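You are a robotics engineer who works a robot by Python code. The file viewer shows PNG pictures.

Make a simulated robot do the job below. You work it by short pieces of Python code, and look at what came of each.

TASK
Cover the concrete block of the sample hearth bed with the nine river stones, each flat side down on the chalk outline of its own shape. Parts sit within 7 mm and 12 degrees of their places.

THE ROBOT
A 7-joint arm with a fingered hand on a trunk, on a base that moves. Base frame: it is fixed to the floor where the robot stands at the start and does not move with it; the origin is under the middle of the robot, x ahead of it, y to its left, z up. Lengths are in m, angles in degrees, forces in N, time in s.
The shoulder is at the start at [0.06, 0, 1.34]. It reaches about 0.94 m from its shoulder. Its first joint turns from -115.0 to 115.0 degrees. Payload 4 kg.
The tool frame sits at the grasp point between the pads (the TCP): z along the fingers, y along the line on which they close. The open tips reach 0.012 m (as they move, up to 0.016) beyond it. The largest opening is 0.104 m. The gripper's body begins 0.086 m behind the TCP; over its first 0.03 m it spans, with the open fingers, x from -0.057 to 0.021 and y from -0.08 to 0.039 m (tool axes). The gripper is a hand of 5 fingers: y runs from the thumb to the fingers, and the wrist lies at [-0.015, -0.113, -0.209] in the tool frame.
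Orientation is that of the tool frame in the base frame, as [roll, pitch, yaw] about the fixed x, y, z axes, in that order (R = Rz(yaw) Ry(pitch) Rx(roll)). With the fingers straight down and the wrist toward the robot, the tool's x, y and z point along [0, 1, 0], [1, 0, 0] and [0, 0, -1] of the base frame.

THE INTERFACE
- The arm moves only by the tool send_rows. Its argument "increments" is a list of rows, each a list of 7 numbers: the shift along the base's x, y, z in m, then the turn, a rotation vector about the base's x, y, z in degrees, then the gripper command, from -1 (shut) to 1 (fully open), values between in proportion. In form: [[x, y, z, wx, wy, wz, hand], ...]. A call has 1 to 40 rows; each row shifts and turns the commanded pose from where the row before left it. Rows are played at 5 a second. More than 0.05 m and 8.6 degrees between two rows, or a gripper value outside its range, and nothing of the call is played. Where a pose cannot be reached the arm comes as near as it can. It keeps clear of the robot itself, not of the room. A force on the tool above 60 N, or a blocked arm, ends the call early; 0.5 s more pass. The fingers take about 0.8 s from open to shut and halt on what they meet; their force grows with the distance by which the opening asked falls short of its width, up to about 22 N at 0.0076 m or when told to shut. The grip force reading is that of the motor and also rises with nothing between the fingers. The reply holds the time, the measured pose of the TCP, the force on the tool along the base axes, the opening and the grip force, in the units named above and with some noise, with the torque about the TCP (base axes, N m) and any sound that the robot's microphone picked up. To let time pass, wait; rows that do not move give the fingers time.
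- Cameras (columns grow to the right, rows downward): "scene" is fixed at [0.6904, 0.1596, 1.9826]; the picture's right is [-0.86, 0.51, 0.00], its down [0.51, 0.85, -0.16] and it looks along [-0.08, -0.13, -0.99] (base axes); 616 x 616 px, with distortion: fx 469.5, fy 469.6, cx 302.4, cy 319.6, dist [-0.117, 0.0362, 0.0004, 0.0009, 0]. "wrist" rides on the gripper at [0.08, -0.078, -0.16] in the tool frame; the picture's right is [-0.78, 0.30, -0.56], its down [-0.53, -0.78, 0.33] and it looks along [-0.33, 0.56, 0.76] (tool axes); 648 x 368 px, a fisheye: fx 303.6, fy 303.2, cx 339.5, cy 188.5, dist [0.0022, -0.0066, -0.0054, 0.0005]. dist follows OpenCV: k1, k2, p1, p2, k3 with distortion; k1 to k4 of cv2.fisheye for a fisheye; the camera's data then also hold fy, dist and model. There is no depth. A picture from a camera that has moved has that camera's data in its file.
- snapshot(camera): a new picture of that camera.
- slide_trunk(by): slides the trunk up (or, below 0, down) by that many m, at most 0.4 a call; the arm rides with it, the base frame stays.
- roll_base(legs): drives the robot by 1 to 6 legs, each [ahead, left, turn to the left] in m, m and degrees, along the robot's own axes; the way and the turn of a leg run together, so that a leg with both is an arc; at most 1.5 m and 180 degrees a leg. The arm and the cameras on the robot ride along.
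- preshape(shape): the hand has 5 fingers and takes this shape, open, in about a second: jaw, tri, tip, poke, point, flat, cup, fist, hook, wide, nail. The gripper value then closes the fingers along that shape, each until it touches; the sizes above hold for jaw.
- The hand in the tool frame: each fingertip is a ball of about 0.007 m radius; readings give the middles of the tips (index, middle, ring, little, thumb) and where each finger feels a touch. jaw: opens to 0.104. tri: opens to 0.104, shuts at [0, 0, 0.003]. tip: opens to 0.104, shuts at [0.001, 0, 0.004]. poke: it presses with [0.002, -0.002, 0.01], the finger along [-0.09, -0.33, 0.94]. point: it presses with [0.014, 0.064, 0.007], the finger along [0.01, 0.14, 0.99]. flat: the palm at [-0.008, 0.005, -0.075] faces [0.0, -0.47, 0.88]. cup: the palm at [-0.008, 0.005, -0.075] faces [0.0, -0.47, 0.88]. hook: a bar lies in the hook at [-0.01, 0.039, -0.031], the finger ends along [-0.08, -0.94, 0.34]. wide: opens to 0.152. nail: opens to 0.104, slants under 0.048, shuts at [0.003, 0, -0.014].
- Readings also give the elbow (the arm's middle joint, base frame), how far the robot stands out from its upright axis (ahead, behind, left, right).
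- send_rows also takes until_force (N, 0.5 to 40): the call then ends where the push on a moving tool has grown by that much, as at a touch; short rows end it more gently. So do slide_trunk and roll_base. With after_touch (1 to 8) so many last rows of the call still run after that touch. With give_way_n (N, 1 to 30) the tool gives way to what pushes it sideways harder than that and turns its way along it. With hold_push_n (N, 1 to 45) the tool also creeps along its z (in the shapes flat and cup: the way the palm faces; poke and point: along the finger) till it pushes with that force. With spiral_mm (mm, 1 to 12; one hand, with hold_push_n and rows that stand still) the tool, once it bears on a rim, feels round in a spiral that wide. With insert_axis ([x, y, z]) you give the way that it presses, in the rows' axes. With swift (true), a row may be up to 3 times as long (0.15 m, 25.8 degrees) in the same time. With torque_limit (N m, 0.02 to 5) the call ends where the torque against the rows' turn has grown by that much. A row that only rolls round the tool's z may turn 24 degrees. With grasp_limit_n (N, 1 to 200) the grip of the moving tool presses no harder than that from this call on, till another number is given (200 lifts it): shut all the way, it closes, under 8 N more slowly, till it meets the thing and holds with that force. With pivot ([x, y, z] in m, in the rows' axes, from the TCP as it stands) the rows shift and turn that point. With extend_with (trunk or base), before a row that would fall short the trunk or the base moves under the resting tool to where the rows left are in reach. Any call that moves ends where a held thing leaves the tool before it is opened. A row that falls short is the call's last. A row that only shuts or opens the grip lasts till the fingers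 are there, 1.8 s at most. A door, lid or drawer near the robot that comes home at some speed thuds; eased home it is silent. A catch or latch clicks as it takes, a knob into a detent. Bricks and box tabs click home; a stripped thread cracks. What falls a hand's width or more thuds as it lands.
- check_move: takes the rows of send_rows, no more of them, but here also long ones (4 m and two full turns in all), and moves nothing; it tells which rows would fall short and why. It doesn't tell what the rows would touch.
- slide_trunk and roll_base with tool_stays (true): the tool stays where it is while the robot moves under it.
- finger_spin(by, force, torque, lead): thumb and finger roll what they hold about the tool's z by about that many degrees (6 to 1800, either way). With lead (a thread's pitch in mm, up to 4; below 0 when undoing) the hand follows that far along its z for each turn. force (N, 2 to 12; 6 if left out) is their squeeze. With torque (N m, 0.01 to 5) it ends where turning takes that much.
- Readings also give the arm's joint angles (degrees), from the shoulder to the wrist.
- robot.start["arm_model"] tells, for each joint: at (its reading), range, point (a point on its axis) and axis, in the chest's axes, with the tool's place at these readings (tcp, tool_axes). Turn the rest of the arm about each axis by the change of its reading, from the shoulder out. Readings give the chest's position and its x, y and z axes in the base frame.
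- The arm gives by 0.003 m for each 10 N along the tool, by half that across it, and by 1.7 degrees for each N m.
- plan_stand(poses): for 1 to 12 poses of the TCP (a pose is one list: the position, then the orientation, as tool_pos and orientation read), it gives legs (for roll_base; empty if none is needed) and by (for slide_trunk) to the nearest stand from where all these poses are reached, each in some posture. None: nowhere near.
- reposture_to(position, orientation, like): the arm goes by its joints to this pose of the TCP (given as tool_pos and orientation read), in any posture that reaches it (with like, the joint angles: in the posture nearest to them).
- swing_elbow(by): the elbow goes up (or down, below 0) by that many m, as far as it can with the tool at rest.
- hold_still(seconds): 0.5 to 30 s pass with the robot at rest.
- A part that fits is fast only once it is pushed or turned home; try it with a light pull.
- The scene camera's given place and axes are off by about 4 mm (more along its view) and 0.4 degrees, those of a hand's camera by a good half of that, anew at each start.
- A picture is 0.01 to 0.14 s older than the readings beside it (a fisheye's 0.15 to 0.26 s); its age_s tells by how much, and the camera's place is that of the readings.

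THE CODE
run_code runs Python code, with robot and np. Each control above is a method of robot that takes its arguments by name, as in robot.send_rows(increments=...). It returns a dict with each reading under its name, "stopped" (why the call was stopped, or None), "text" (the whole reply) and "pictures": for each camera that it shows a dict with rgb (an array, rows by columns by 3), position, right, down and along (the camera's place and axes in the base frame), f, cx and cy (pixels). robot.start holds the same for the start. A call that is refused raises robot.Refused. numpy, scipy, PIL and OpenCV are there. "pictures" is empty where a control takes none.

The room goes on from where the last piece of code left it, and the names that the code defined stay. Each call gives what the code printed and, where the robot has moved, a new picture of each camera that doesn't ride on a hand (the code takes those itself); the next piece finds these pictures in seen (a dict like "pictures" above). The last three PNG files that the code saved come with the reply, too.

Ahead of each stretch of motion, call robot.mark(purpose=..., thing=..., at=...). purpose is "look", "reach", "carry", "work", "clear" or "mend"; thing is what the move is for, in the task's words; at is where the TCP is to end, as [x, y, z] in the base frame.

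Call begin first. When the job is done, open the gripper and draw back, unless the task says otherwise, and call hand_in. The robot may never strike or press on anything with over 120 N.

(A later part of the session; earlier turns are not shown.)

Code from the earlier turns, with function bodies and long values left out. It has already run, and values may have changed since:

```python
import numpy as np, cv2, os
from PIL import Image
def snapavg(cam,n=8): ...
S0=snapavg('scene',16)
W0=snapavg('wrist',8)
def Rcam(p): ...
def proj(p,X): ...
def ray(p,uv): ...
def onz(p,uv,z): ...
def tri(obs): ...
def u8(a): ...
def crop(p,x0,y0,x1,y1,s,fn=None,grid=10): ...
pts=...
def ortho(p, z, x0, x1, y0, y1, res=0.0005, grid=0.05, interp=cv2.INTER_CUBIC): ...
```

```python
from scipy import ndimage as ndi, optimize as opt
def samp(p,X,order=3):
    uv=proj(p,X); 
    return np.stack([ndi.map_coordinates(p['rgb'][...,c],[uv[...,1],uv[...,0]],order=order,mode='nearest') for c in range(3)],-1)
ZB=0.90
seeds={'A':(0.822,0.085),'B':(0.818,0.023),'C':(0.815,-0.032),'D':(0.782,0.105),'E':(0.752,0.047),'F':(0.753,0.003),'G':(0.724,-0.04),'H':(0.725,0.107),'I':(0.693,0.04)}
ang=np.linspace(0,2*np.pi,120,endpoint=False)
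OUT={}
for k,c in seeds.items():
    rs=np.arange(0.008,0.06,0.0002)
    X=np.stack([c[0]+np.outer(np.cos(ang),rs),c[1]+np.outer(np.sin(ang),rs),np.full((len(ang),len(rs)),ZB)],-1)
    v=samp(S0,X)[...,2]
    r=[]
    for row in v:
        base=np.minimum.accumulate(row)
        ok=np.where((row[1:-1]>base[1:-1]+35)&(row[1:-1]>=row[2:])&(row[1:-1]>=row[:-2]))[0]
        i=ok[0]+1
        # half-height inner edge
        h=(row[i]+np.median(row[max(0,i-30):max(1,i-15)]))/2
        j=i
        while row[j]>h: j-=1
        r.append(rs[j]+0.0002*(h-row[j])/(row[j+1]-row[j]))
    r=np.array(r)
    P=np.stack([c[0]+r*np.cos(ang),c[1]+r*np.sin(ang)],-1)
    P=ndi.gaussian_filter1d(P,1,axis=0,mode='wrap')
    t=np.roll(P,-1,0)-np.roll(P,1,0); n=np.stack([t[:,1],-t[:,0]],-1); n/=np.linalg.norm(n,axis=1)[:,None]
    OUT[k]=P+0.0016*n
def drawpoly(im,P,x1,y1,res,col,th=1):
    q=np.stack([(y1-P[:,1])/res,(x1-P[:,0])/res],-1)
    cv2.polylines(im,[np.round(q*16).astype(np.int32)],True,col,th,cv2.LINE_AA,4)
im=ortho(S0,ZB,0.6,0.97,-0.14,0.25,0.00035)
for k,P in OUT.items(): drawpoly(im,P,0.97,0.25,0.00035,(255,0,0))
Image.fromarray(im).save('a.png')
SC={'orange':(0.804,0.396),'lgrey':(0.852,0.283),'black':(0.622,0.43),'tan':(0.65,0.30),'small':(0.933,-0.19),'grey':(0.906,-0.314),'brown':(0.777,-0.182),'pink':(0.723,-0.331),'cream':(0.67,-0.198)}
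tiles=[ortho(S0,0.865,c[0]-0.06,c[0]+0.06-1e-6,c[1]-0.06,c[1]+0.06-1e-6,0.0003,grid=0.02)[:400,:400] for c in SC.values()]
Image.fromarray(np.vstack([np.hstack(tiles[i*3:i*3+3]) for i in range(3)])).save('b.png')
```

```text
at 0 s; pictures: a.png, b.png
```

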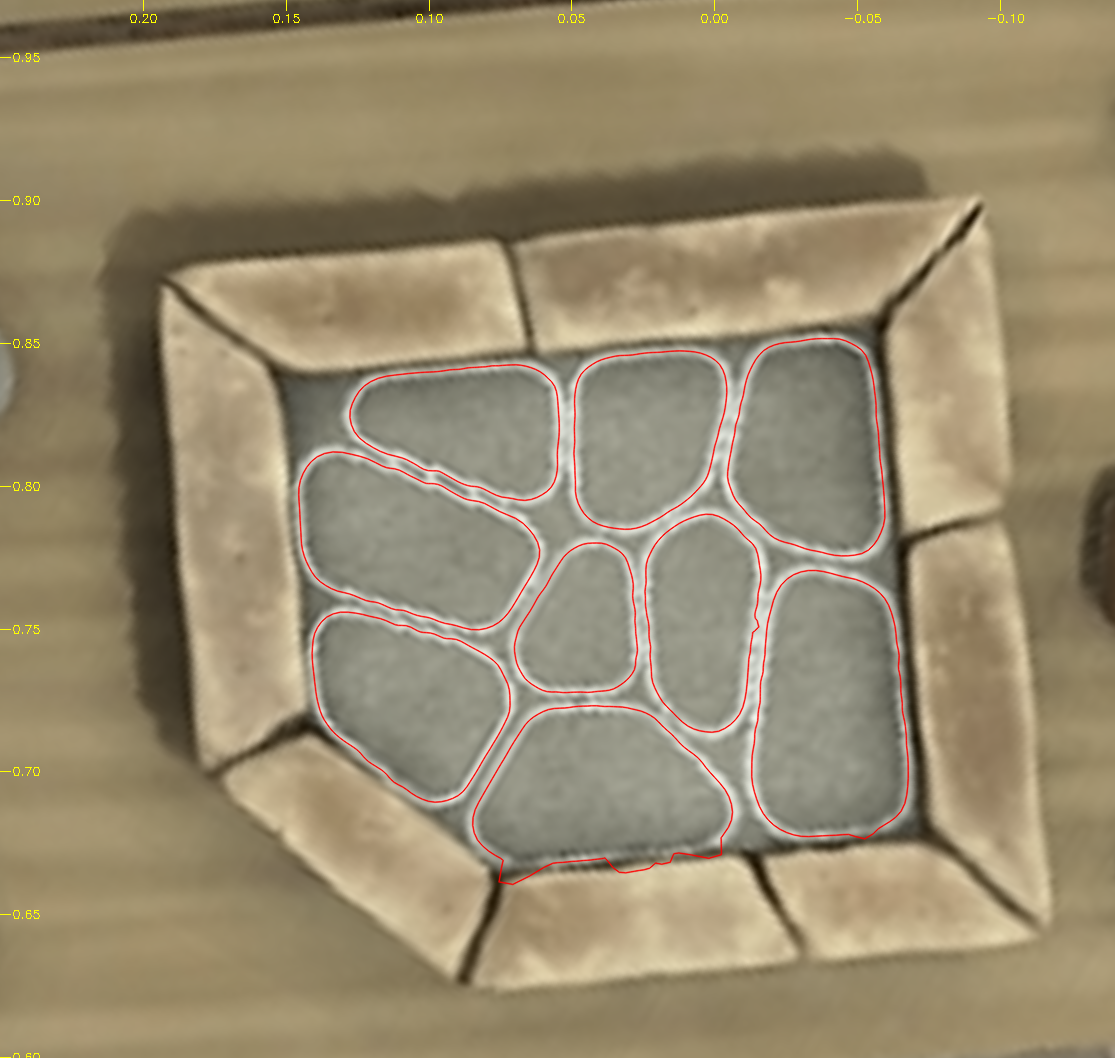

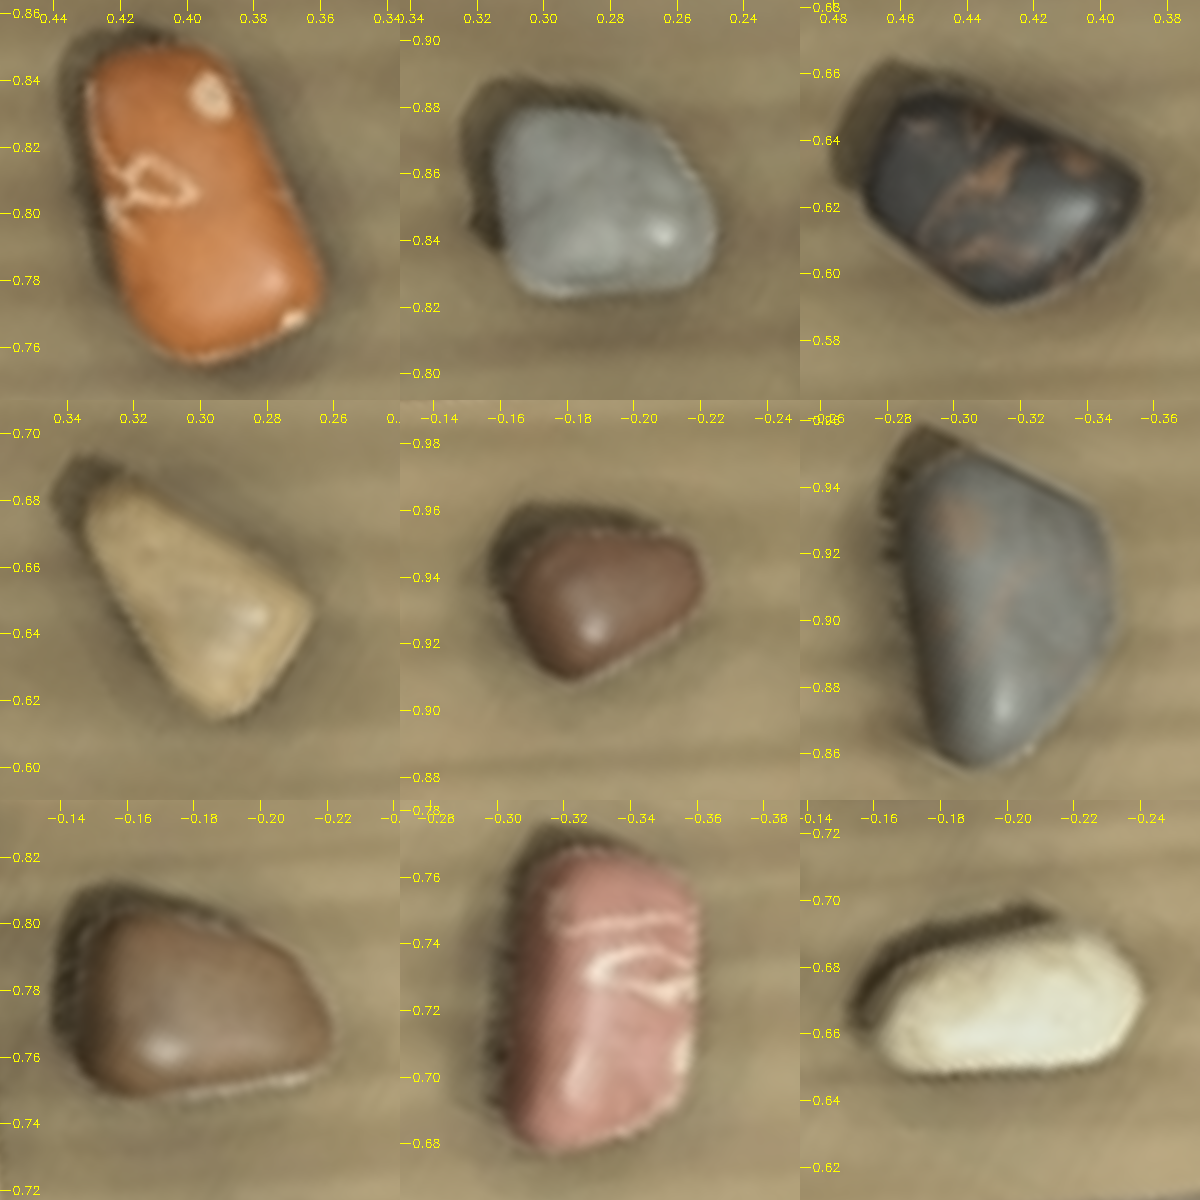

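```python
man={'orange':[(100,62),(125,48),(170,45),(210,52),(238,80),(270,150),(300,215),(322,270),(324,300),(305,328),(255,352),(205,364),(165,355),(135,325),(112,260),(98,190),(86,120),(87,85)],
'lgrey':[(510,115),(540,106),(590,108),(640,118),(675,145),(703,190),(717,230),(710,265),(685,287),(620,294),(550,298),(520,285),(503,250),(496,190),(495,145)],
'black':[(900,105),(930,93),(970,97),(1040,122),(1105,150),(1135,172),(1141,198),(1120,230),(1075,270),(1030,298),(995,305),(960,293),(910,255),(872,215),(864,185),(877,140)],
'tan':[(90,505),(112,485),(140,485),(200,523),(260,565),(302,593),(312,618),(295,655),(260,700),(228,718),(195,708),(160,665),(120,600),(88,545),(83,522)],
'small':[(535,545),(570,528),(620,528),(670,535),(695,550),(704,582),(690,612),(640,648),(595,675),(565,679),(540,660),(518,620),(512,590),(520,562)],
'grey':[(925,468),(955,448),(990,453),(1050,485),(1092,515),(1110,560),(1113,620),(1090,670),(1040,730),(1000,762),(968,769),(940,752),(922,700),(908,620),(902,550),(908,500)],
'brown':[(100,930),(125,908),(160,906),(220,925),(275,953),(305,985),(328,1025),(328,1055),(305,1075),(230,1087),(150,1097),(110,1090),(82,1062),(78,1020),(85,970)],
'pink':[(535,870),(565,848),(610,847),(660,863),(692,895),(699,950),(696,1030),(688,1090),(660,1122),(600,1143),(555,1151),(520,1138),(503,1105),(508,1020),(515,940),(522,895)],
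'cream':[(880,1010),(905,965),(950,945),(1010,930),(1070,923),(1105,938),(1135,972),(1142,1000),(1128,1035),(1095,1062),(1030,1069),(960,1073),(910,1074),(885,1060),(875,1035)]}
from scipy.interpolate import CubicSpline
def resample(P,n=120,spline=True):
    Q=np.vstack([P,P[:1]]); s=np.r_[0,np.cumsum(np.linalg.norm(np.diff(Q,axis=0),axis=1))]
    t=np.linspace(0,s[-1],n,endpoint=False)
    R=CubicSpline(s,Q,bc_type='periodic')(t) if spline else np.stack([np.interp(t,s,Q[:,i]) for i in range(2)],-1)
    if area(R)<0: R=R[::-1]
    return R
def area(P): return 0.5*np.sum(P[:,0]*np.roll(P[:,1],-1)-np.roll(P[:,0],-1)*P[:,1])
def cent(P):
    c=P[:,0]*np.roll(P[:,1],-1)-np.roll(P[:,0],-1)*P[:,1]
    return ((P+np.roll(P,-1,0))*c[:,None]).sum(0)/(3*c.sum())
def R2(a): a=np.radians(a); return np.array([[np.cos(a),-np.sin(a)],[np.sin(a),np.cos(a)]])
ST={}
for i,(k,c) in enumerate(SC.items()):
    q=np.array(man[k],float)-[400*(i%3),400*(i//3)]
    ST[k]=resample(np.stack([c[0]+0.06-q[:,1]*0.0003,c[1]+0.06-q[:,0]*0.0003],-1))
# repair the outline I along the kerb
P=OUT['I']; line=0.6673+(0.07-P[:,1])*(0.6735-0.6673)/0.07
P[:,0]=np.maximum(P[:,0],line); bad=(P[:,0]<0.6765)&(P[:,1]>0.004)&(P[:,1]<0.069); P[bad,0]=line[bad]
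drop=(P[:,0]<0.6765)&((P[:,1]<0.004)|(P[:,1]>0.069))
OUT['I']=P[~drop]
for k in OUT: OUT[k]=ndi.gaussian_filter1d(resample(OUT[k],120,False),1.0,axis=0,mode='wrap')
A360=np.radians(np.arange(360))
def supp(P): Q=P-cent(P); return (Q@np.stack([np.cos(A360),np.sin(A360)])).max(0)
def match(P,Q):
    a=supp(P);b=supp(Q); e=[];off=[]
    B=np.stack([np.ones(360),np.cos(A360),np.sin(A360)],-1); Pi=np.linalg.pinv(B)
    for r in range(360):
        d=np.roll(a,r)-b; c=Pi@d; e.append(np.std(d-B@c)); off.append(c[0])
    return np.array(e),np.array(off)
for k,P in ST.items():
    res=[]
    for o,Q in OUT.items():
        for m in (1,-1):
            PP=P if m==1 else (P*[1,-1])[::-1]
            e,off=match(PP,Q)
            for r in np.where((e<np.roll(e,1))&(e<=np.roll(e,-1)))[0]:
                res.append((np.hypot(e[r],0.5*off[r])*1000,o,m,(r+180)%360-180,e[r]*1000,off[r]*1000))
    res.sort(); print(k,cent(P).round(4),'area',round(area(P)*1e4,1),[(o,m,int(r),round(e,2),round(f,2)) for _,o,m,r,e,f in res[:4]])
for o,Q in OUT.items(): print(o,cent(Q).round(4),round(area(Q)*1e4,1))
```

```text
orange [0.8017 0.397 ] area 49.3 [('G', 1, -20, np.float64(0.59), np.float64(2.67)), ('G', -1, 22, np.float64(1.37), np.float64(2.67)), ('G', 1, 159, np.float64(2.8), np.float64(2.67)), ('G', -1, -157, np.float64(2.95), np.float64(2.67))]
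lgrey [0.8504 0.2835] area 32.1 [('B', 1, -92, np.float64(0.44), np.float64(2.38)), ('B', -1, -162, np.float64(1.59), np.float64(2.38)), ('H', 1, 160, np.float64(1.98), np.float64(-0.51)), ('C', -1, -108, np.float64(2.27), np.float64(-1.41))]
black [0.6232 0.4318] area 36.5 [('C', 1, -67, np.float64(0.99), np.float64(1.27)), ('C', -1, -98, np.float64(2.26), np.float64(1.27)), ('I', -1, 168, np.float64(2.42), np.float64(-1.38)), ('I', 1, -164, np.float64(2.56), np.float64(-1.38))]
tan [0.6501 0.3011] area 27.5 [('A', 1, 37, np.float64(0.57), np.float64(1.35)), ('A', -1, 125, np.float64(1.25), np.float64(1.35)), ('F', 1, 138, np.float64(1.9), np.float64(2.55)), ('H', 1, 10, np.float64(2.31), np.float64(-0.57))]
small [ 0.9345 -0.1908] area 19.6 [('E', -1, -88, np.float64(0.79), np.float64(1.33)), ('E', 1, 58, np.float64(0.83), np.float64(1.33)), ('E', 1, -147, np.float64(2.72), np.float64(1.33)), ('B', 1, -128, np.float64(1.71), np.float64(-4.72))]
grey [ 0.9054 -0.3139] area 45.9 [('I', 1, 89, np.float64(0.61), np.float64(3.39)), ('I', -1, -85, np.float64(1.87), np.float64(3.39)), ('G', -1, 179, np.float64(3.02), np.float64(0.5)), ('D', -1, 69, np.float64(2.51), np.float64(3.77))]
brown [ 0.7744 -0.1797] area 33.5 [('H', 1, 157, np.float64(0.76), np.float64(0.86)), ('H', -1, -49, np.float64(1.62), np.float64(0.86)), ('A', 1, -175, np.float64(1.84), np.float64(2.78)), ('A', -1, -21, np.float64(1.94), np.float64(2.78))]
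pink [ 0.7232 -0.331 ] area 45.9 [('D', 1, -104, np.float64(0.99), np.float64(3.74)), ('G', -1, 172, np.float64(2.1), np.float64(0.48)), ('G', 1, 7, np.float64(2.19), np.float64(0.48)), ('G', -1, -5, np.float64(2.25), np.float64(0.48))]
cream [ 0.669  -0.2011] area 28.9 [('F', 1, 80, np.float64(0.41), np.float64(2.39)), ('F', -1, -79, np.float64(1.23), np.float64(2.39)), ('F', -1, 100, np.float64(1.49), np.float64(2.39)), ('F', 1, -99, np.float64(1.74), np.float64(2.39))]
A [0.8212 0.0864] 25.8
B [0.8182 0.0243] 27.4
C [ 0.8135 -0.0336] 33.8
D [0.7801 0.1061] 35.4
E [0.7514 0.0466] 17.3
F [0.7533 0.0043] 24.5
G [ 0.7214 -0.0405] 42.7
H [0.7248 0.1069] 31.9
I [0.6937 0.0402] 37.0
at 0 s; pictures: none, as the robot has not moved
```

```python
from scipy.spatial.transform import Rotation as Rot
AM=robot.start['arm_model']
Q0=np.array(AM['at']); QR=np.array(AM['range']); PT=np.array(AM['point']); AX=np.array(AM['axis']); AX/=np.linalg.norm(AX,axis=1)[:,None]
TCP0=np.array(AM['tcp']); RT0=np.array(AM['tool_axes']).T
def rodr(a,t):
    K=np.array([[0,-a[2],a[1]],[a[2],0,-a[0]],[-a[1],a[0],0]]); return np.eye(3)+np.sin(t)*K+(1-np.cos(t))*K@K
def fk(q):
    R=np.eye(3);t=np.zeros(3);pts=[];axs=[]
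    for i in range(7):
        pts.append(R@PT[i]+t);axs.append(R@AX[i])
        Ri=rodr(AX[i],np.radians(q[i]-Q0[i])); t=t+R@(PT[i]-Ri@PT[i]); R=R@Ri
    return R@TCP0+t,R@RT0,np.array(pts),np.array(axs)
p,R,pts,axs=fk(Q0)
print(np.linalg.norm(pts[3]-pts[1]),np.linalg.norm(pts[5]-pts[3]),R.T@(pts[5]-p),R.T@axs[6])
PAIR={'orange':('G',-20),'lgrey':('B',-92),'black':('C',-67),'tan':('A',37),'small':('E',58),'grey':('I',89),'brown':('H',157),'pink':('D',-104),'cream':('F',80)}
for k in ['black','brown','small']:
    for o in ['C','H','E']:
        e,off=match(ST[k],OUT[o]); r=np.argmin(e); print(k,o,r,round(e[r]*1e3,2),round(off[r]*1e3,2))
im=ortho(S0,ZB,0.6,0.97,-0.14,0.25,0.00035)
for k,(o,r) in PAIR.items():
    drawpoly(im,(ST[k]-cent(ST[k]))@R2(r).T+cent(OUT[o]),0.97,0.25,0.00035,(255,0,0))
Image.fromarray(im).save('a.png')
poses=[[*cent(ST[k]),0.87,180,0,90] for k in ST]+[[0.82,0.09,0.91,180,0,170],[0.82,-0.03,0.91,180,0,10]]
print(robot.plan_stand(poses=[[float(v) for v in p] for p in poses])['text'])
```

```text
0.35002152790935587 0.35001291404746765 [-0.01504054 -0.11349981 -0.20925336] [2.06190289e-05 6.01855033e-01 7.98606827e-01]
black C 293 0.99 1.27
black H 146 2.68 2.16
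black E 75 2.49 11.11
brown C 100 2.83 -0.03
brown H 157 0.76 0.86
brown E 88 1.86 9.81
small C 70 2.35 -8.51
small H 125 1.59 -7.62
small E 58 0.83 1.33
legs: [[0.3, 0.0, 0.0]]
by: -0.1
at 0 s; pictures: scene, a.png
```

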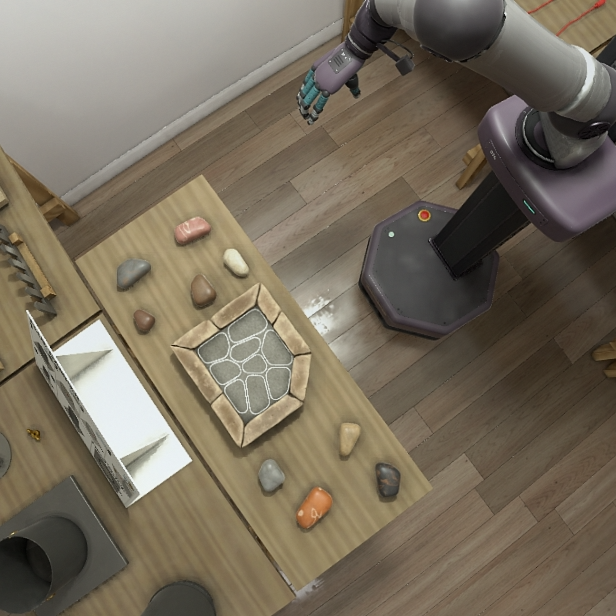

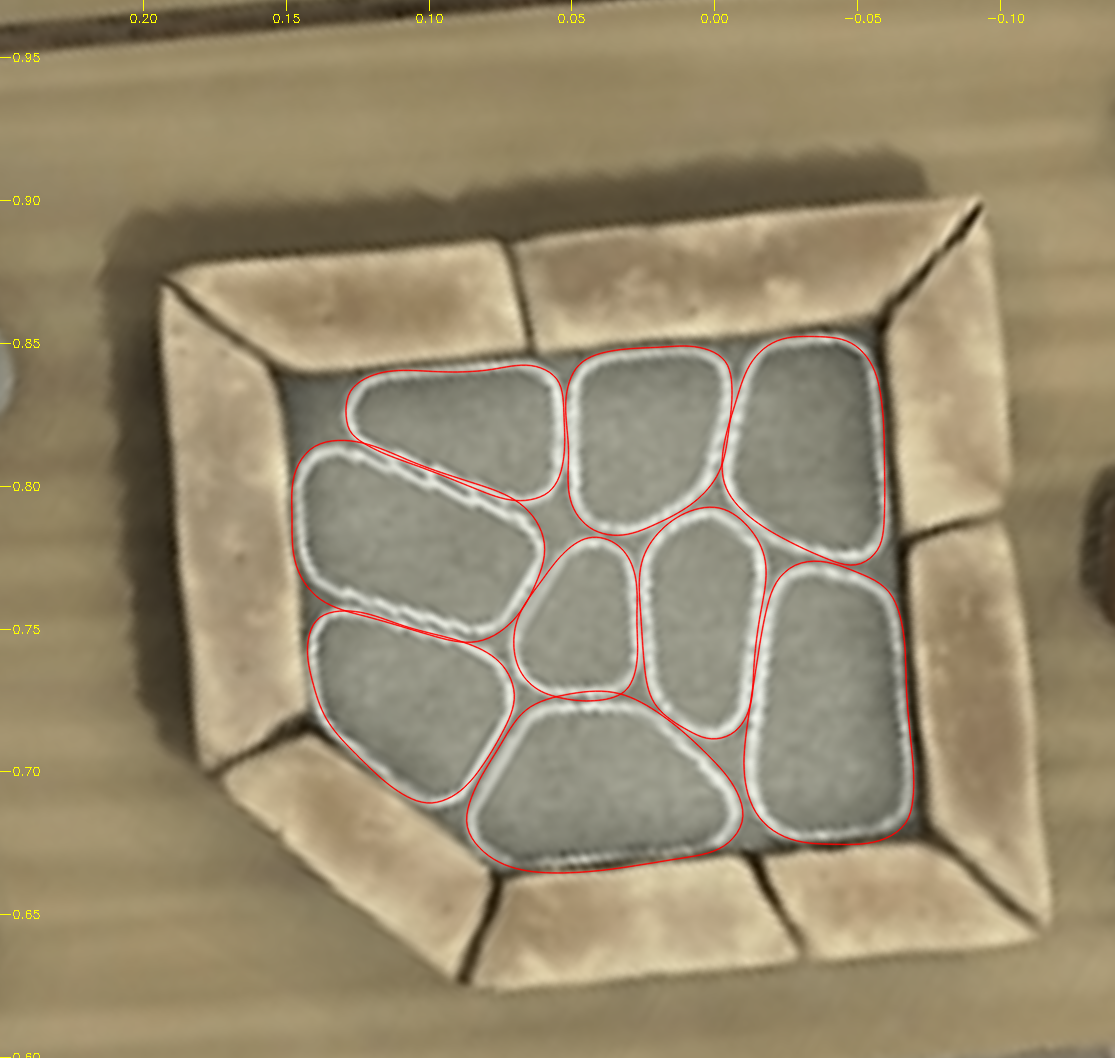

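```python
robot.mark(purpose='reach',thing='river stones',at=[0.614,-0.323,1.093])
r=robot.roll_base(legs=[[0.29,0.0,0.0]])
print(r['text'])
W1=snapavg('wrist',16); S1=snapavg('scene',4)
crop(W1,0,0,648,368,2,'a.png',grid=20)
crop(W1,20,0,260,180,6,'b.png')
```

```text
clock: 2.5
tool_pos: [0.6104, -0.3239, 1.0943]
orientation: [-179.9, 0.0, 89.6]
ft_force: [0.3, 0.2, 0.3]
wrist_torque: [0.02, -0.01, -0.01]
grip_width: 0.1038
grasp_force: 0.0
shape: jaw
fingertips: [[0.0058, 0.0574, 0.0038], [-0.0109, 0.0587, 0.0039], [-0.0279, 0.0591, 0.0002], [-0.0434, 0.0574, -0.0195], [-0.0001, -0.0583, 0.0021]]
joint angles: [22.8, 53.9, -53.5, 116.2, -80.6, -68.8, 44.0]
elbow: [0.611, -0.113, 1.5472]
trunk travel left (down, up): [-0.92, 0.07]
robot x, y, heading: [0.289, -0.0029, -0.4]
stands out: [0.404, 0.276, 0.276, 0.392]
chest position: [0.291, -0.0014, 1.3392]
chest axes: [[1.0, -0.0047, -0.0014], [0.0047, 1.0, 0.0004], [0.0014, -0.0004, 1.0]]
at 2 s; pictures: scene, a.png, b.png
```

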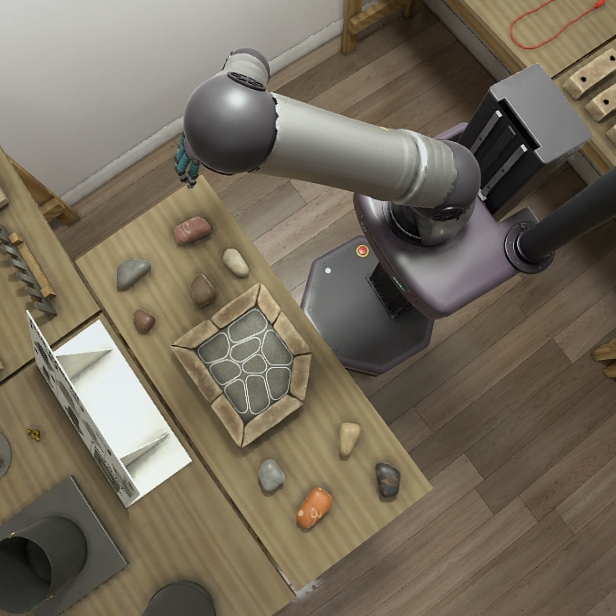

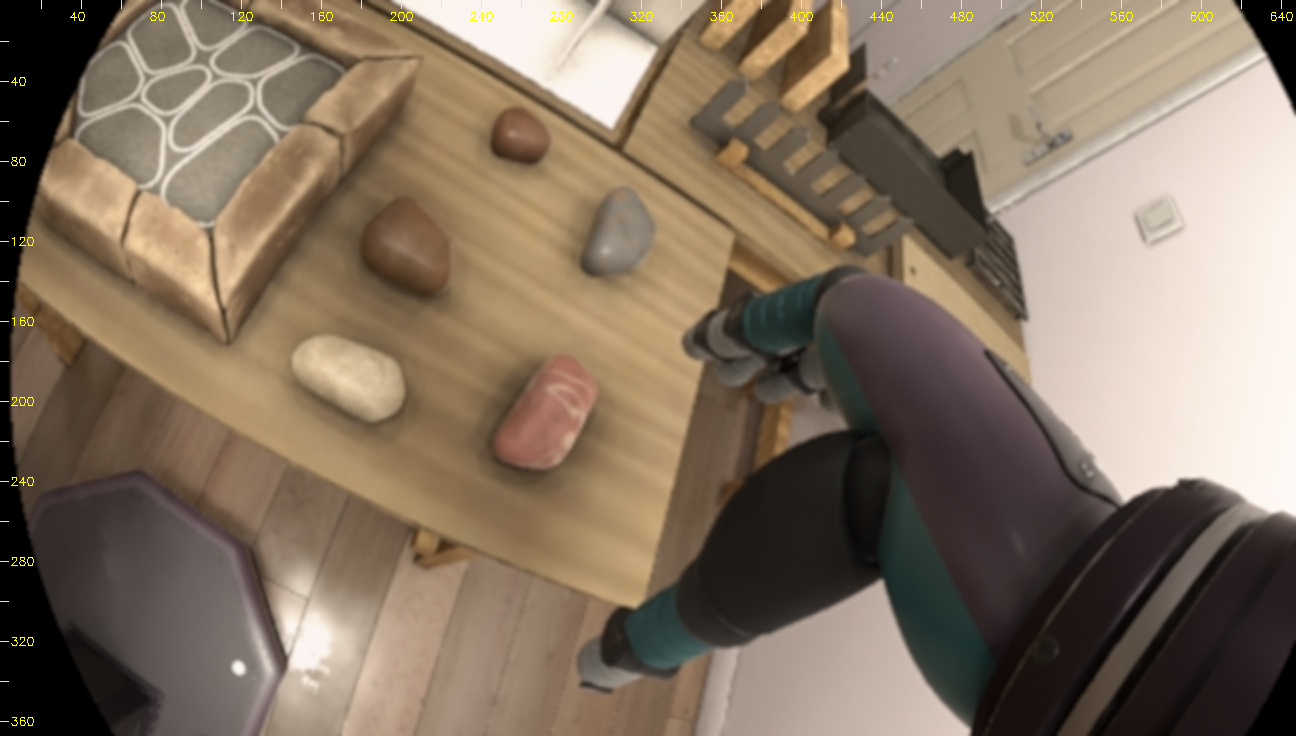

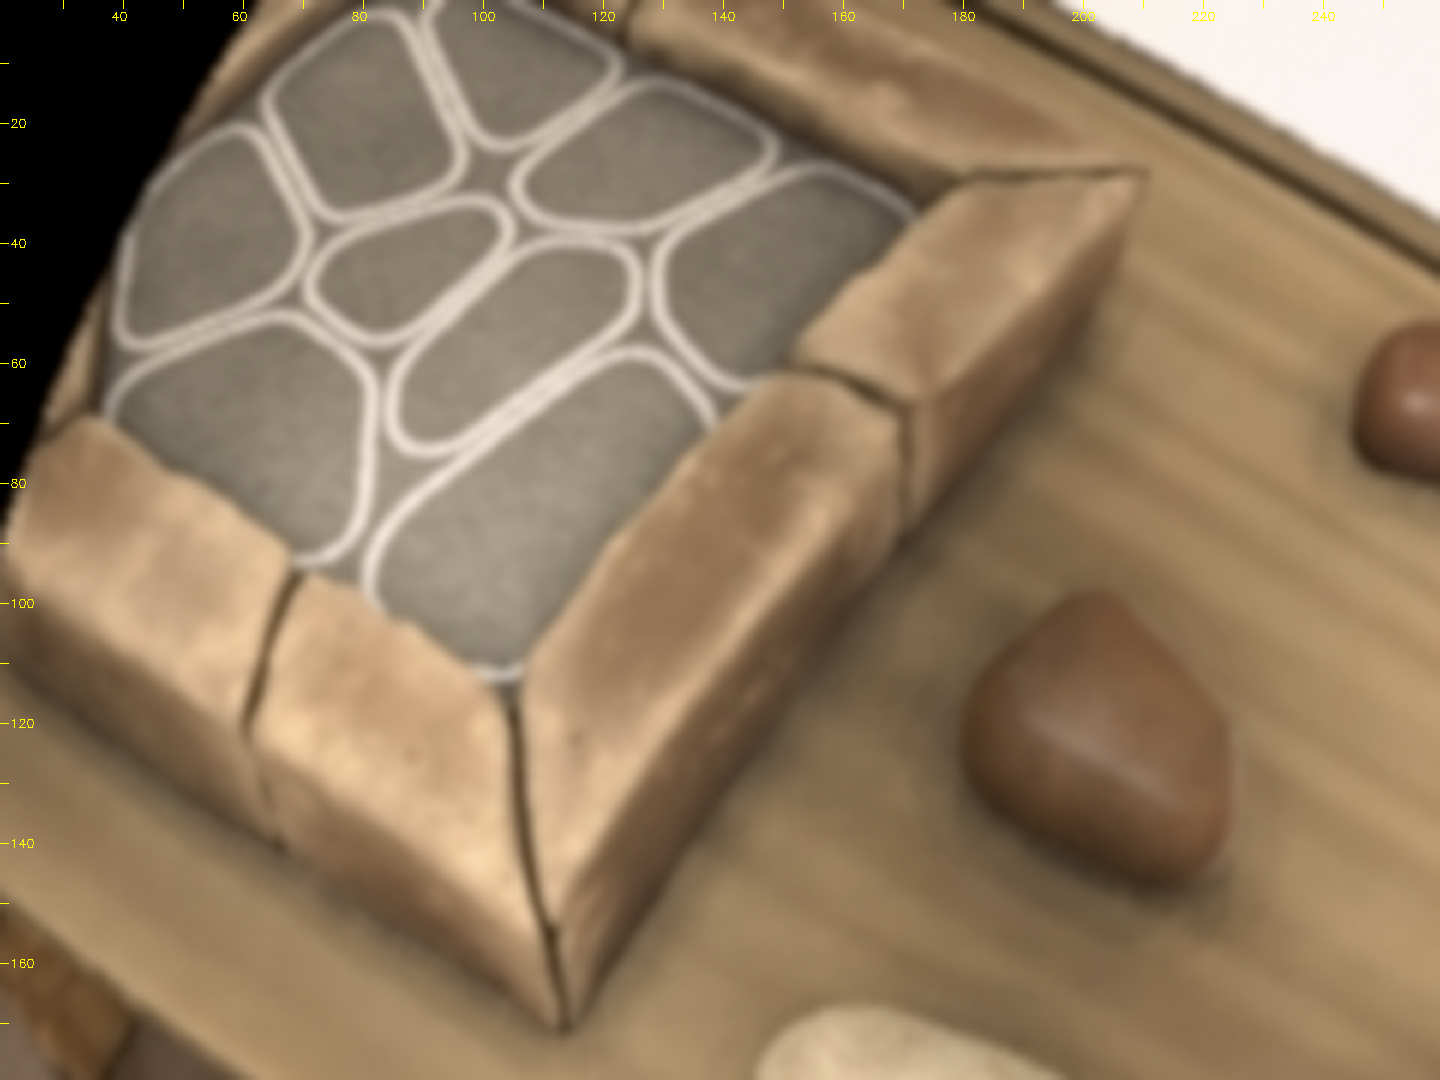

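```python
def gray(p): 
    if 'g' not in p: p['g']=p['rgb'].astype(np.float32)@np.array([0.2,0.4,0.4],np.float32)
    return p['g']
def patch(p,X,half,res):
    d=np.arange(-half,half+1)*res
    XX,YY=np.meshgrid(X[0]+d,X[1]+d,indexing='ij')
    uv=proj(p,np.stack([XX,YY,np.full_like(XX,X[2])],-1)).astype(np.float32)
    im=cv2.remap(gray(p),uv[...,0],uv[...,1],cv2.INTER_CUBIC)
    H,W=gray(p).shape
    ok=(uv[...,0]>1)&(uv[...,0]<W-2)&(uv[...,1]>1)&(uv[...,1]<H-2)
    return im,ok
def corr(pa,pb,X,size=0.013,search=0.012,res=0.0005,sig=0.0012):
    h=int(size/res); s=int(search/res); m=12
    a,oka=patch(pa,X,h+m,res); b,okb=patch(pb,X,h+s+m,res)
    f=lambda v:(ndi.gaussian_filter(v,sig/res)-ndi.gaussian_filter(v,0.004/res))[m:-m,m:-m]
    c=cv2.matchTemplate(f(b),f(a),cv2.TM_CCOEFF_NORMED)
    i,j=np.unravel_index(np.argmax(c),c.shape)
    if not(0<i<2*s and 0<j<2*s): return None,0
    if not okb[m+i:m+i+2*h+1,m+j:m+j+2*h+1].all(): return None,0
    di=0.5*(c[i-1,j]-c[i+1,j])/(c[i-1,j]-2*c[i,j]+c[i+1,j]); dj=0.5*(c[i,j-1]-c[i,j+1])/(c[i,j-1]-2*c[i,j]+c[i,j+1])
    return np.array([X[0]+(i+di-s)*res,X[1]+(j+dj-s)*res,X[2]]),c[i,j]
JUN=[(0.787,0.051),(0.784,0.024),(0.792,-0.003),(0.773,-0.018),(0.742,0.074),(0.726,0.068),(0.724,0.025),(0.708,-0.009),(0.80,0.056)]
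JUV=[proj(S0,np.array([*j,0.90])) for j in JUN]
for uv in JUV:
    X=onz(S0,uv,0.89); Y,c=corr(S0,W1,X,search=0.02)
    if Y is not None:
        P,e=tri([(S0,uv),(W1,proj(W1,Y))]); print(X.round(4),(Y-X).round(4),round(c,2),P.round(4),e)
a=ortho(W1,0.89,0.6,0.97,-0.14,0.25,0.0005); b=ortho(S0,0.89,0.6,0.97,-0.14,0.25,0.0005)
Image.fromarray(np.hstack([a,b])).save('a.png')
crop(W1,140,40,380,250,5,'b.png')
```

```text
[0.7879 0.05   0.89  ] [0.0067 0.0148 0.    ] 0.89 [0.7855 0.0521 0.9043] [array([0.6, 0. ]), array([ 0.7, -0.3])]
[0.7849 0.0227 0.89  ] [0.0066 0.0143 0.    ] 0.89 [0.7825 0.0253 0.9045] [array([0.6, 0. ]), array([ 0.8, -0.3])]
[ 0.7929 -0.0045  0.89  ] [0.0071 0.0133 0.    ] 0.93 [ 0.7907 -0.0016  0.9043] [array([0.5, 0.1]), array([ 0.7, -0.2])]
[ 0.7738 -0.0196  0.89  ] [0.0066 0.013  0.    ] 0.94 [ 0.7717 -0.0166  0.9044] [array([0.5, 0.1]), array([ 0.7, -0.2])]
[0.7425 0.0732 0.89  ] [0.0056 0.0153 0.    ] 0.87 [0.7407 0.0749 0.9044] [array([ 0.5, -0. ]), array([ 0.7, -0.3])]
[0.7263 0.0672 0.89  ] [0.0049 0.0151 0.    ] 0.87 [0.7247 0.069  0.9043] [array([ 0.6, -0. ]), array([ 0.8, -0.4])]
[0.7243 0.0238 0.89  ] [0.0049 0.0139 0.    ] 0.91 [0.7228 0.0262 0.9042] [array([ 0.6, -0. ]), array([ 0.8, -0.3])]
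[ 0.7082 -0.0106  0.89  ] [0.0044 0.0129 0.    ] 0.96 [ 0.7068 -0.0077  0.9041] [array([ 0.5, -0. ]), array([ 0.8, -0.4])]
[0.801 0.055 0.89 ] [0.0069 0.015  0.    ] 0.87 [0.7984 0.0572 0.9043] [array([0.6, 0. ]), array([ 0.8, -0.3])]
at 2 s; pictures: a.png, b.png
```

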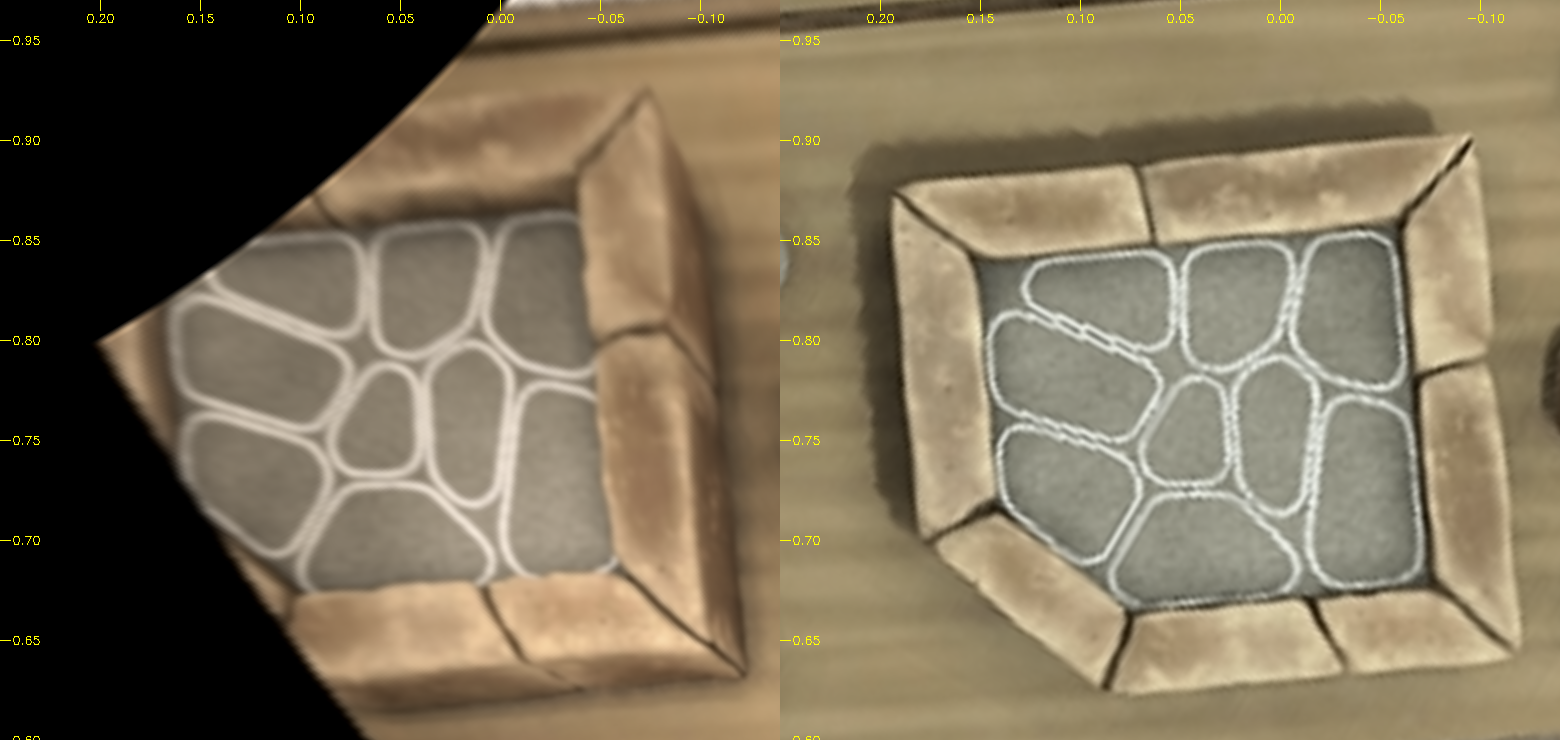

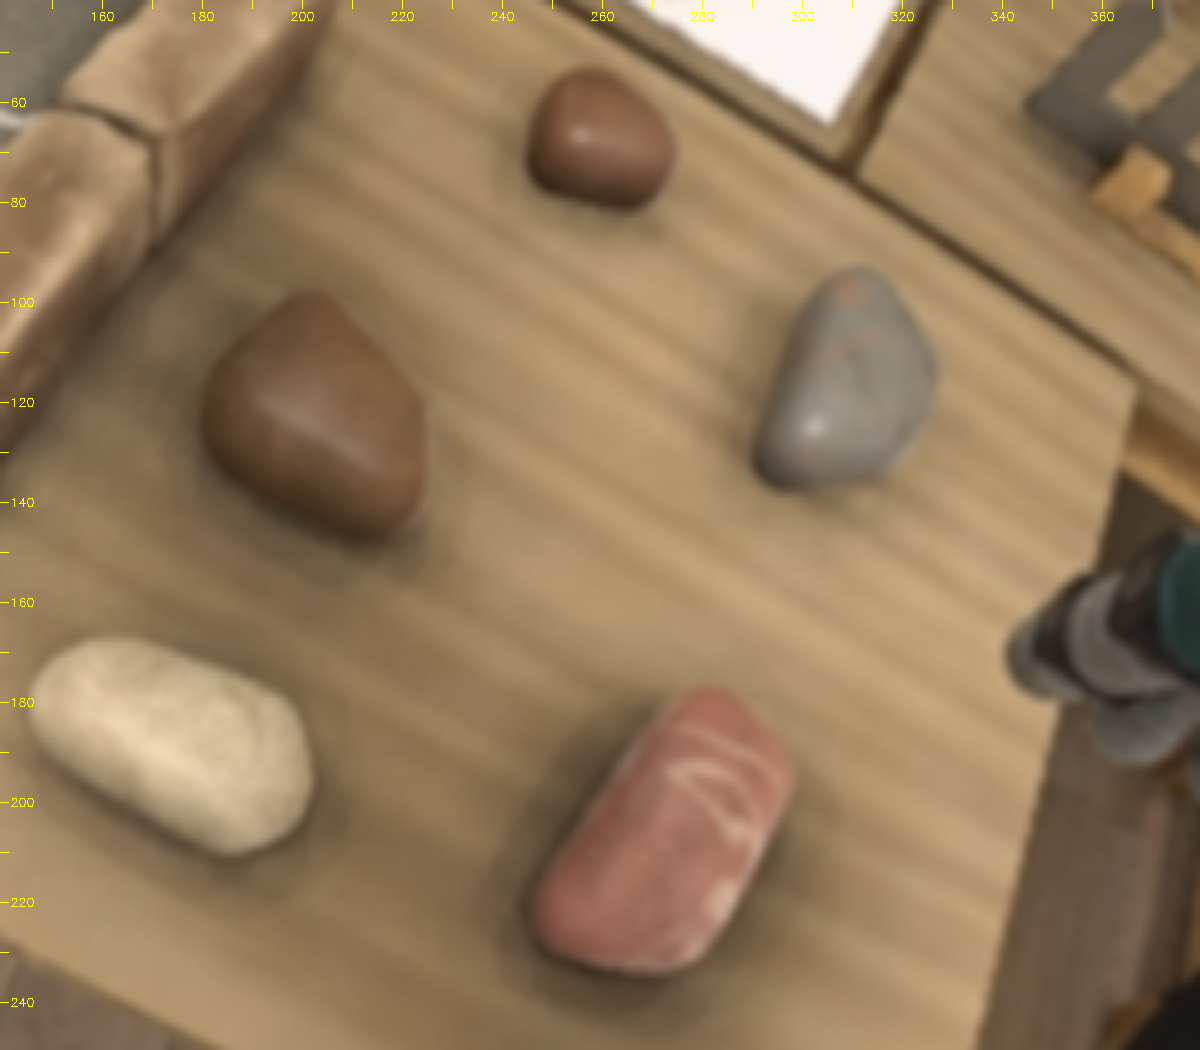

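```python
VIEWS={'S0':S0,'W0':W0,'W1':W1}
CAL=np.zeros(12); DV={}
def adj(name,cal=None,dv=None,p=None):
    cal=CAL if cal is None else cal; dv=DV if dv is None else dv
    p=VIEWS[name] if p is None else p; gray(p); q=dict(p); R=Rcam(p)
    c=cal[:6] if p['model']!='fisheye' else cal[6:12]
    pos=p['position']+R.T@c[:3]; R=Rot.from_rotvec(c[3:]).as_matrix()@R
    if name in dv:
        d=dv[name]; pos=pos+d[:3]; R=R@Rot.from_rotvec(d[3:]).as_matrix().T
    q['position']=pos; q['right'],q['down'],q['along']=R
    return q
OBS=[]  # (point, view, uv, sigma)
def add(pt,v,uv,s): OBS.append((pt,v,np.array(uv,float),s))
for i,uv in enumerate(JUV):
    add('J%d'%i,'S0',uv,0.15); X=onz(S0,uv,0.904); Y,c=corr(S0,W1,X); add('J%d'%i,'W1',proj(W1,Y),0.25)
for v,uv in [('S0',(75,260.5)),('W0',(390.8,57.5)),('W1',(367,116.3))]: add('Tc',v,uv,0.6)
for v,uv in [('S0',(99.7,319)),('W0',(345.5,16.5)),('W1',(305.5,64.3))]: add('Pw',v,uv,0.5)
for v,uv in [('S0',(100.5,309)),('W0',(351.3,23.3)),('W1',(311,75))]: add('Pt2',v,uv,1.0)
for v,uv in [('S0',(256,305)),('W0',(228.5,9)),('W1',(104.5,116))]: add('Pk',v,uv,1.5)
for v,uv in [('S0',(201.3,173.7)),('W1',(320.3,302.5))]: add('Tn',v,uv,1.0)
ZPRI={}
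def ba(verbose=True):
    global CAL,DV,ZB,ZT,PTS
    names=sorted({o[0] for o in OBS}); vs=sorted({o[1] for o in OBS if VIEWS[o[1]]['model']=='fisheye'})
    X0=np.array([tri([(adj(v),uv) for pt,v,uv,s in OBS if pt==n])[0] if sum(o[0]==n for o in OBS)>1 else onz(adj('S0'),[o[2] for o in OBS if o[0]==n][0],ZB) for n in names])
    idx={n:i for i,n in enumerate(names)}
    G={v:([idx[o[0]] for o in OBS if o[1]==v],np.array([o[2] for o in OBS if o[1]==v]),np.array([o[3] for o in OBS if o[1]==v])) for v in {o[1] for o in OBS}}
    isJ=np.array([n[0]=='J' for n in names]); isT=np.array([n[0]=='T' for n in names])
    sc=np.r_[[0.003,0.003,0.005],[np.radians(0.3)]*3,[0.002]*3,[np.radians(0.2)]*3]
    sv=np.r_[[0.0004]*3,[np.radians(0.06)]*3]
    def unp(x):
        cal=x[:12]*sc; dv={v:x[14+6*i:20+6*i]*sv for i,v in enumerate(vs)}
        return cal,dv,x[12]*1e-3,x[13]*1e-3,x[14+6*len(vs):].reshape(-1,3)*1e-3
    def f(x):
        cal,dv,zb,zt,X=unp(x); r=[x[:12],x[14:14+6*len(vs)],(X[isJ,2]-zb)/0.0001,(X[isT,2]-zt)/0.0003]
        if 'zb' in ZPRI: r.append([(zb-ZPRI['zb'][0])/ZPRI['zb'][1]])
        if 'zt' in ZPRI: r.append([(zt-ZPRI['zt'][0])/ZPRI['zt'][1]])
        for v,(ii,uv,s) in G.items(): r.append(((proj(adj(v,cal,dv),X[ii])-uv)/s[:,None]).ravel())
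        return np.concatenate(r)
    x0=np.r_[CAL/sc,ZB*1e3,850,np.zeros(6*len(vs)),X0.ravel()*1e3]
    s=opt.least_squares(f,x0,loss='soft_l1',f_scale=2.0)
    CAL,DV,ZB,ZT,X=unp(s.x); PTS=dict(zip(names,X))
    sd=np.sqrt(np.diag(np.linalg.inv(s.jac.T@s.jac)))
    if verbose:
        print('scene',(CAL[:3]*1e3).round(1),np.degrees(CAL[3:6]).round(2),'wrist',(CAL[6:9]*1e3).round(1),np.degrees(CAL[9:]).round(2),'sd',(sd[6:9]*sc[6:9]*1e3).round(1))
        print('ZB',round(ZB,4),sd[12].round(1),'ZT',round(ZT,4),sd[13].round(1),'J0',PTS['J0'].round(4),sd[14+6*len(vs)+3*idx['J0']:][:3].round(1))
        print({v:round(float(np.sqrt(np.mean((proj(adj(v),X[ii])-uv)**2))),2) for v,(ii,uv,s) in G.items()})
ba()
print({k:v.round(4) for k,v in PTS.items() if k[0]!='J'})
OUTUV={k:proj(S0,np.c_[P,np.full(len(P),0.90)]) for k,P in OUT.items()}
STUV={k:proj(S0,np.c_[P,np.full(len(P),0.865)]) for k,P in ST.items()}
def upd_out():
    global OUT
    OUT={k:onz(adj('S0'),uv,ZB)[:,:2] for k,uv in OUTUV.items()}
upd_out()
# silhouettes traced in W1 (5x crop from 140,40) and W0 (5x crop from 120,0)
t1={'small':[(527,155),(533,110),(560,77),(590,67),(625,78),(660,112),(676,150),(668,185),(640,207),(600,207),(555,196),(533,180)],
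'grey':[(752,460),(762,410),(790,345),(822,285),(850,267),(880,278),(912,322),(937,370),(932,415),(908,458),(870,483),(820,489),(775,487)],
'brown':[(202,405),(212,365),(250,325),(285,298),(310,292),(335,305),(375,355),(418,405),(426,450),(418,505),(392,535),(360,540),(300,518),(235,478),(208,445)],
'cream':[(31,705),(42,672),(78,645),(125,636),(185,650),(250,678),(290,705),(310,750),(311,795),(292,830),(250,853),(210,850),(140,815),(75,775),(42,742)],
'pink':[(532,910),(545,870),(590,805),(640,745),(682,698),(710,687),(745,702),(785,745),(796,778),(780,825),(740,900),(705,955),(665,973),(600,969),(555,955),(537,935)]}
t0={'small':[(938,62),(945,35),(965,12),(1020,12),(1044,50),(1044,80),(1025,101),(1000,104),(960,90)],
'grey':[(1107,255),(1118,215),(1143,170),(1170,154),(1200,170),(1225,205),(1232,230),(1218,268),(1190,291),(1145,291),(1118,278)],
'brown':[(747,170),(757,135),(795,102),(825,92),(852,105),(890,150),(912,190),(910,225),(895,250),(870,255),(820,238),(768,205)],
'cream':[(650,305),(660,275),(690,254),(730,255),(790,280),(835,308),(852,345),(846,385),(820,407),(785,411),(730,385),(675,350),(655,330)],
'pink':[(993,485),(1003,457),(1045,415),(1085,375),(1108,362),(1135,375),(1160,405),(1163,430),(1140,475),(1108,525),(1080,540),(1040,533),(1005,512)]}
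SIL={k:{'S0':STUV[k]} for k in ST}
for k,v in t1.items(): SIL[k]['W1']=np.array(v)/5-0.4+[140,40]
for k,v in t0.items(): SIL[k]['W0']=np.array(v)/5-0.4+[120,0]
def shape3(k,sp):
    # sp: H,h0,n,a,d ; returns points in the outline's own orientation, centred on its centroid
    H,h0,n,a,d=sp[:5]; P=OUT[PAIR[k][0]]; P=P-cent(P)
    t=np.roll(P,-1,0)-np.roll(P,1,0); nn=np.stack([t[:,1],-t[:,0]],-1); nn/=np.linalg.norm(nn,axis=1)[:,None]
    P=(P+d*nn)[::2]
    ph=np.linspace(0,np.pi/2*0.98,14); su=np.cos(ph)**(2/n); zu=h0+(H-h0)*np.sin(ph)**(2/n)
    u=np.linspace(1,0,6)[:-1]; sl=1-a*(1-np.sqrt(1-(0.97*u)**2))/(1-np.sqrt(1-0.97**2)); zl=h0*(1-u)
    s=np.r_[sl,su]; z=np.r_[zl,zu]
    return np.concatenate([s[:,None,None]*P[None],np.broadcast_to(z[:,None,None],(len(z),len(P),1))],-1)
def place3(M,x,y,th,z): 
    M=M.reshape(-1,3); return np.c_[M[:,:2]@R2(th).T+[x,y],M[:,2]+z]
def silres(uvm,pts):
    # signed distance (px) of pts to convex hull of uvm
    h=uvm[cv2.convexHull(uvm.astype(np.float32),returnPoints=False)[:,0]]
    if area(h)<0: h=h[::-1]
    t=np.roll(h,-1,0)-h; n=np.stack([t[:,1],-t[:,0]],-1); n/=np.linalg.norm(n,axis=1)[:,None]
    return (pts@n.T-(h*n).sum(1)).max(1)
POSE={};SP={}
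for k in t1:
    c=cent(onz(adj('S0'),STUV[k],ZT+0.018)[:,:2]); cams={v:adj(v) for v in SIL[k]}
    def f(x):
        M=place3(shape3(k,[x[3]*1e-3,x[4]*1e-3,x[5],x[6],x[7]*1e-3]),x[0]*1e-3,x[1]*1e-3,x[2],ZT)
        r=[silres(proj(cams[v],M),s if len(s)<50 else s[::6])/0.4 for v,s in SIL[k].items()]
        return np.r_[np.concatenate(r),(x[4]-14)/5,(x[5]-2.7)/0.7,(x[6]-0.2)/0.1,x[7]/1.5]
    s=opt.least_squares(f,[c[0]*1e3,c[1]*1e3,-PAIR[k][1],38,14,2.7,0.2,0.5],diff_step=1e-4)
    print(k,s.x.round(2),np.sqrt(np.mean(s.fun**2)).round(2))
    POSE[k]=np.array([s.x[0]*1e-3,s.x[1]*1e-3,s.x[2]]); SP[k]=np.array([s.x[3]*1e-3,s.x[4]*1e-3,s.x[5],s.x[6],s.x[7]*1e-3])
```

```text
scene [ 1.2 -0.3 -2.3] [0.01 0.   0.05] wrist [ 0.1 -0.1  0.6] [ 0.06 -0.1  -0.16] sd [1.9 1.9 2. ]
ZB 0.9038 3.8 ZT 0.8525 4.9 J0 [0.786  0.0521 0.9038] [2.7 2.8 3.8]
{'W0': 0.64, 'W1': 0.33, 'S0': 0.3}
{'Pk': array([ 0.6769, -0.0717,  0.9129]), 'Pt2': array([ 1.0192, -0.275 ,  0.8544]), 'Pw': array([ 1.0323, -0.2521,  0.8562]), 'Tc': array([ 1.0226, -0.4236,  0.8525]), 'Tn': array([ 0.6304, -0.4581,  0.8526])}
small [ 9.3294e+02 -1.8832e+02 -6.1640e+01  4.7250e+01  2.0660e+01  1.4500e+00
  2.1000e-01  5.7000e-01] 1.0
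grey [ 9.039e+02 -3.118e+02 -8.507e+01  3.928e+01  1.609e+01  3.090e+00
  2.000e-01  1.540e+00] 1.38
brown [ 7.7248e+02 -1.7641e+02 -1.5792e+02  3.7750e+01  1.9970e+01  3.2000e+00
  2.1000e-01  2.8000e-01] 1.41
cream [ 6.6789e+02 -1.9782e+02 -8.0380e+01  3.5400e+01  1.6240e+01  3.0900e+00
  2.5000e-01  1.9300e+00] 1.07
pink [ 7.2122e+02 -3.2830e+02  1.0402e+02  4.2530e+01  9.5000e+00  3.8200e+00
  2.9000e-01  1.2900e+00] 1.36
at 2 s; pictures: none, as the robot has not moved
```

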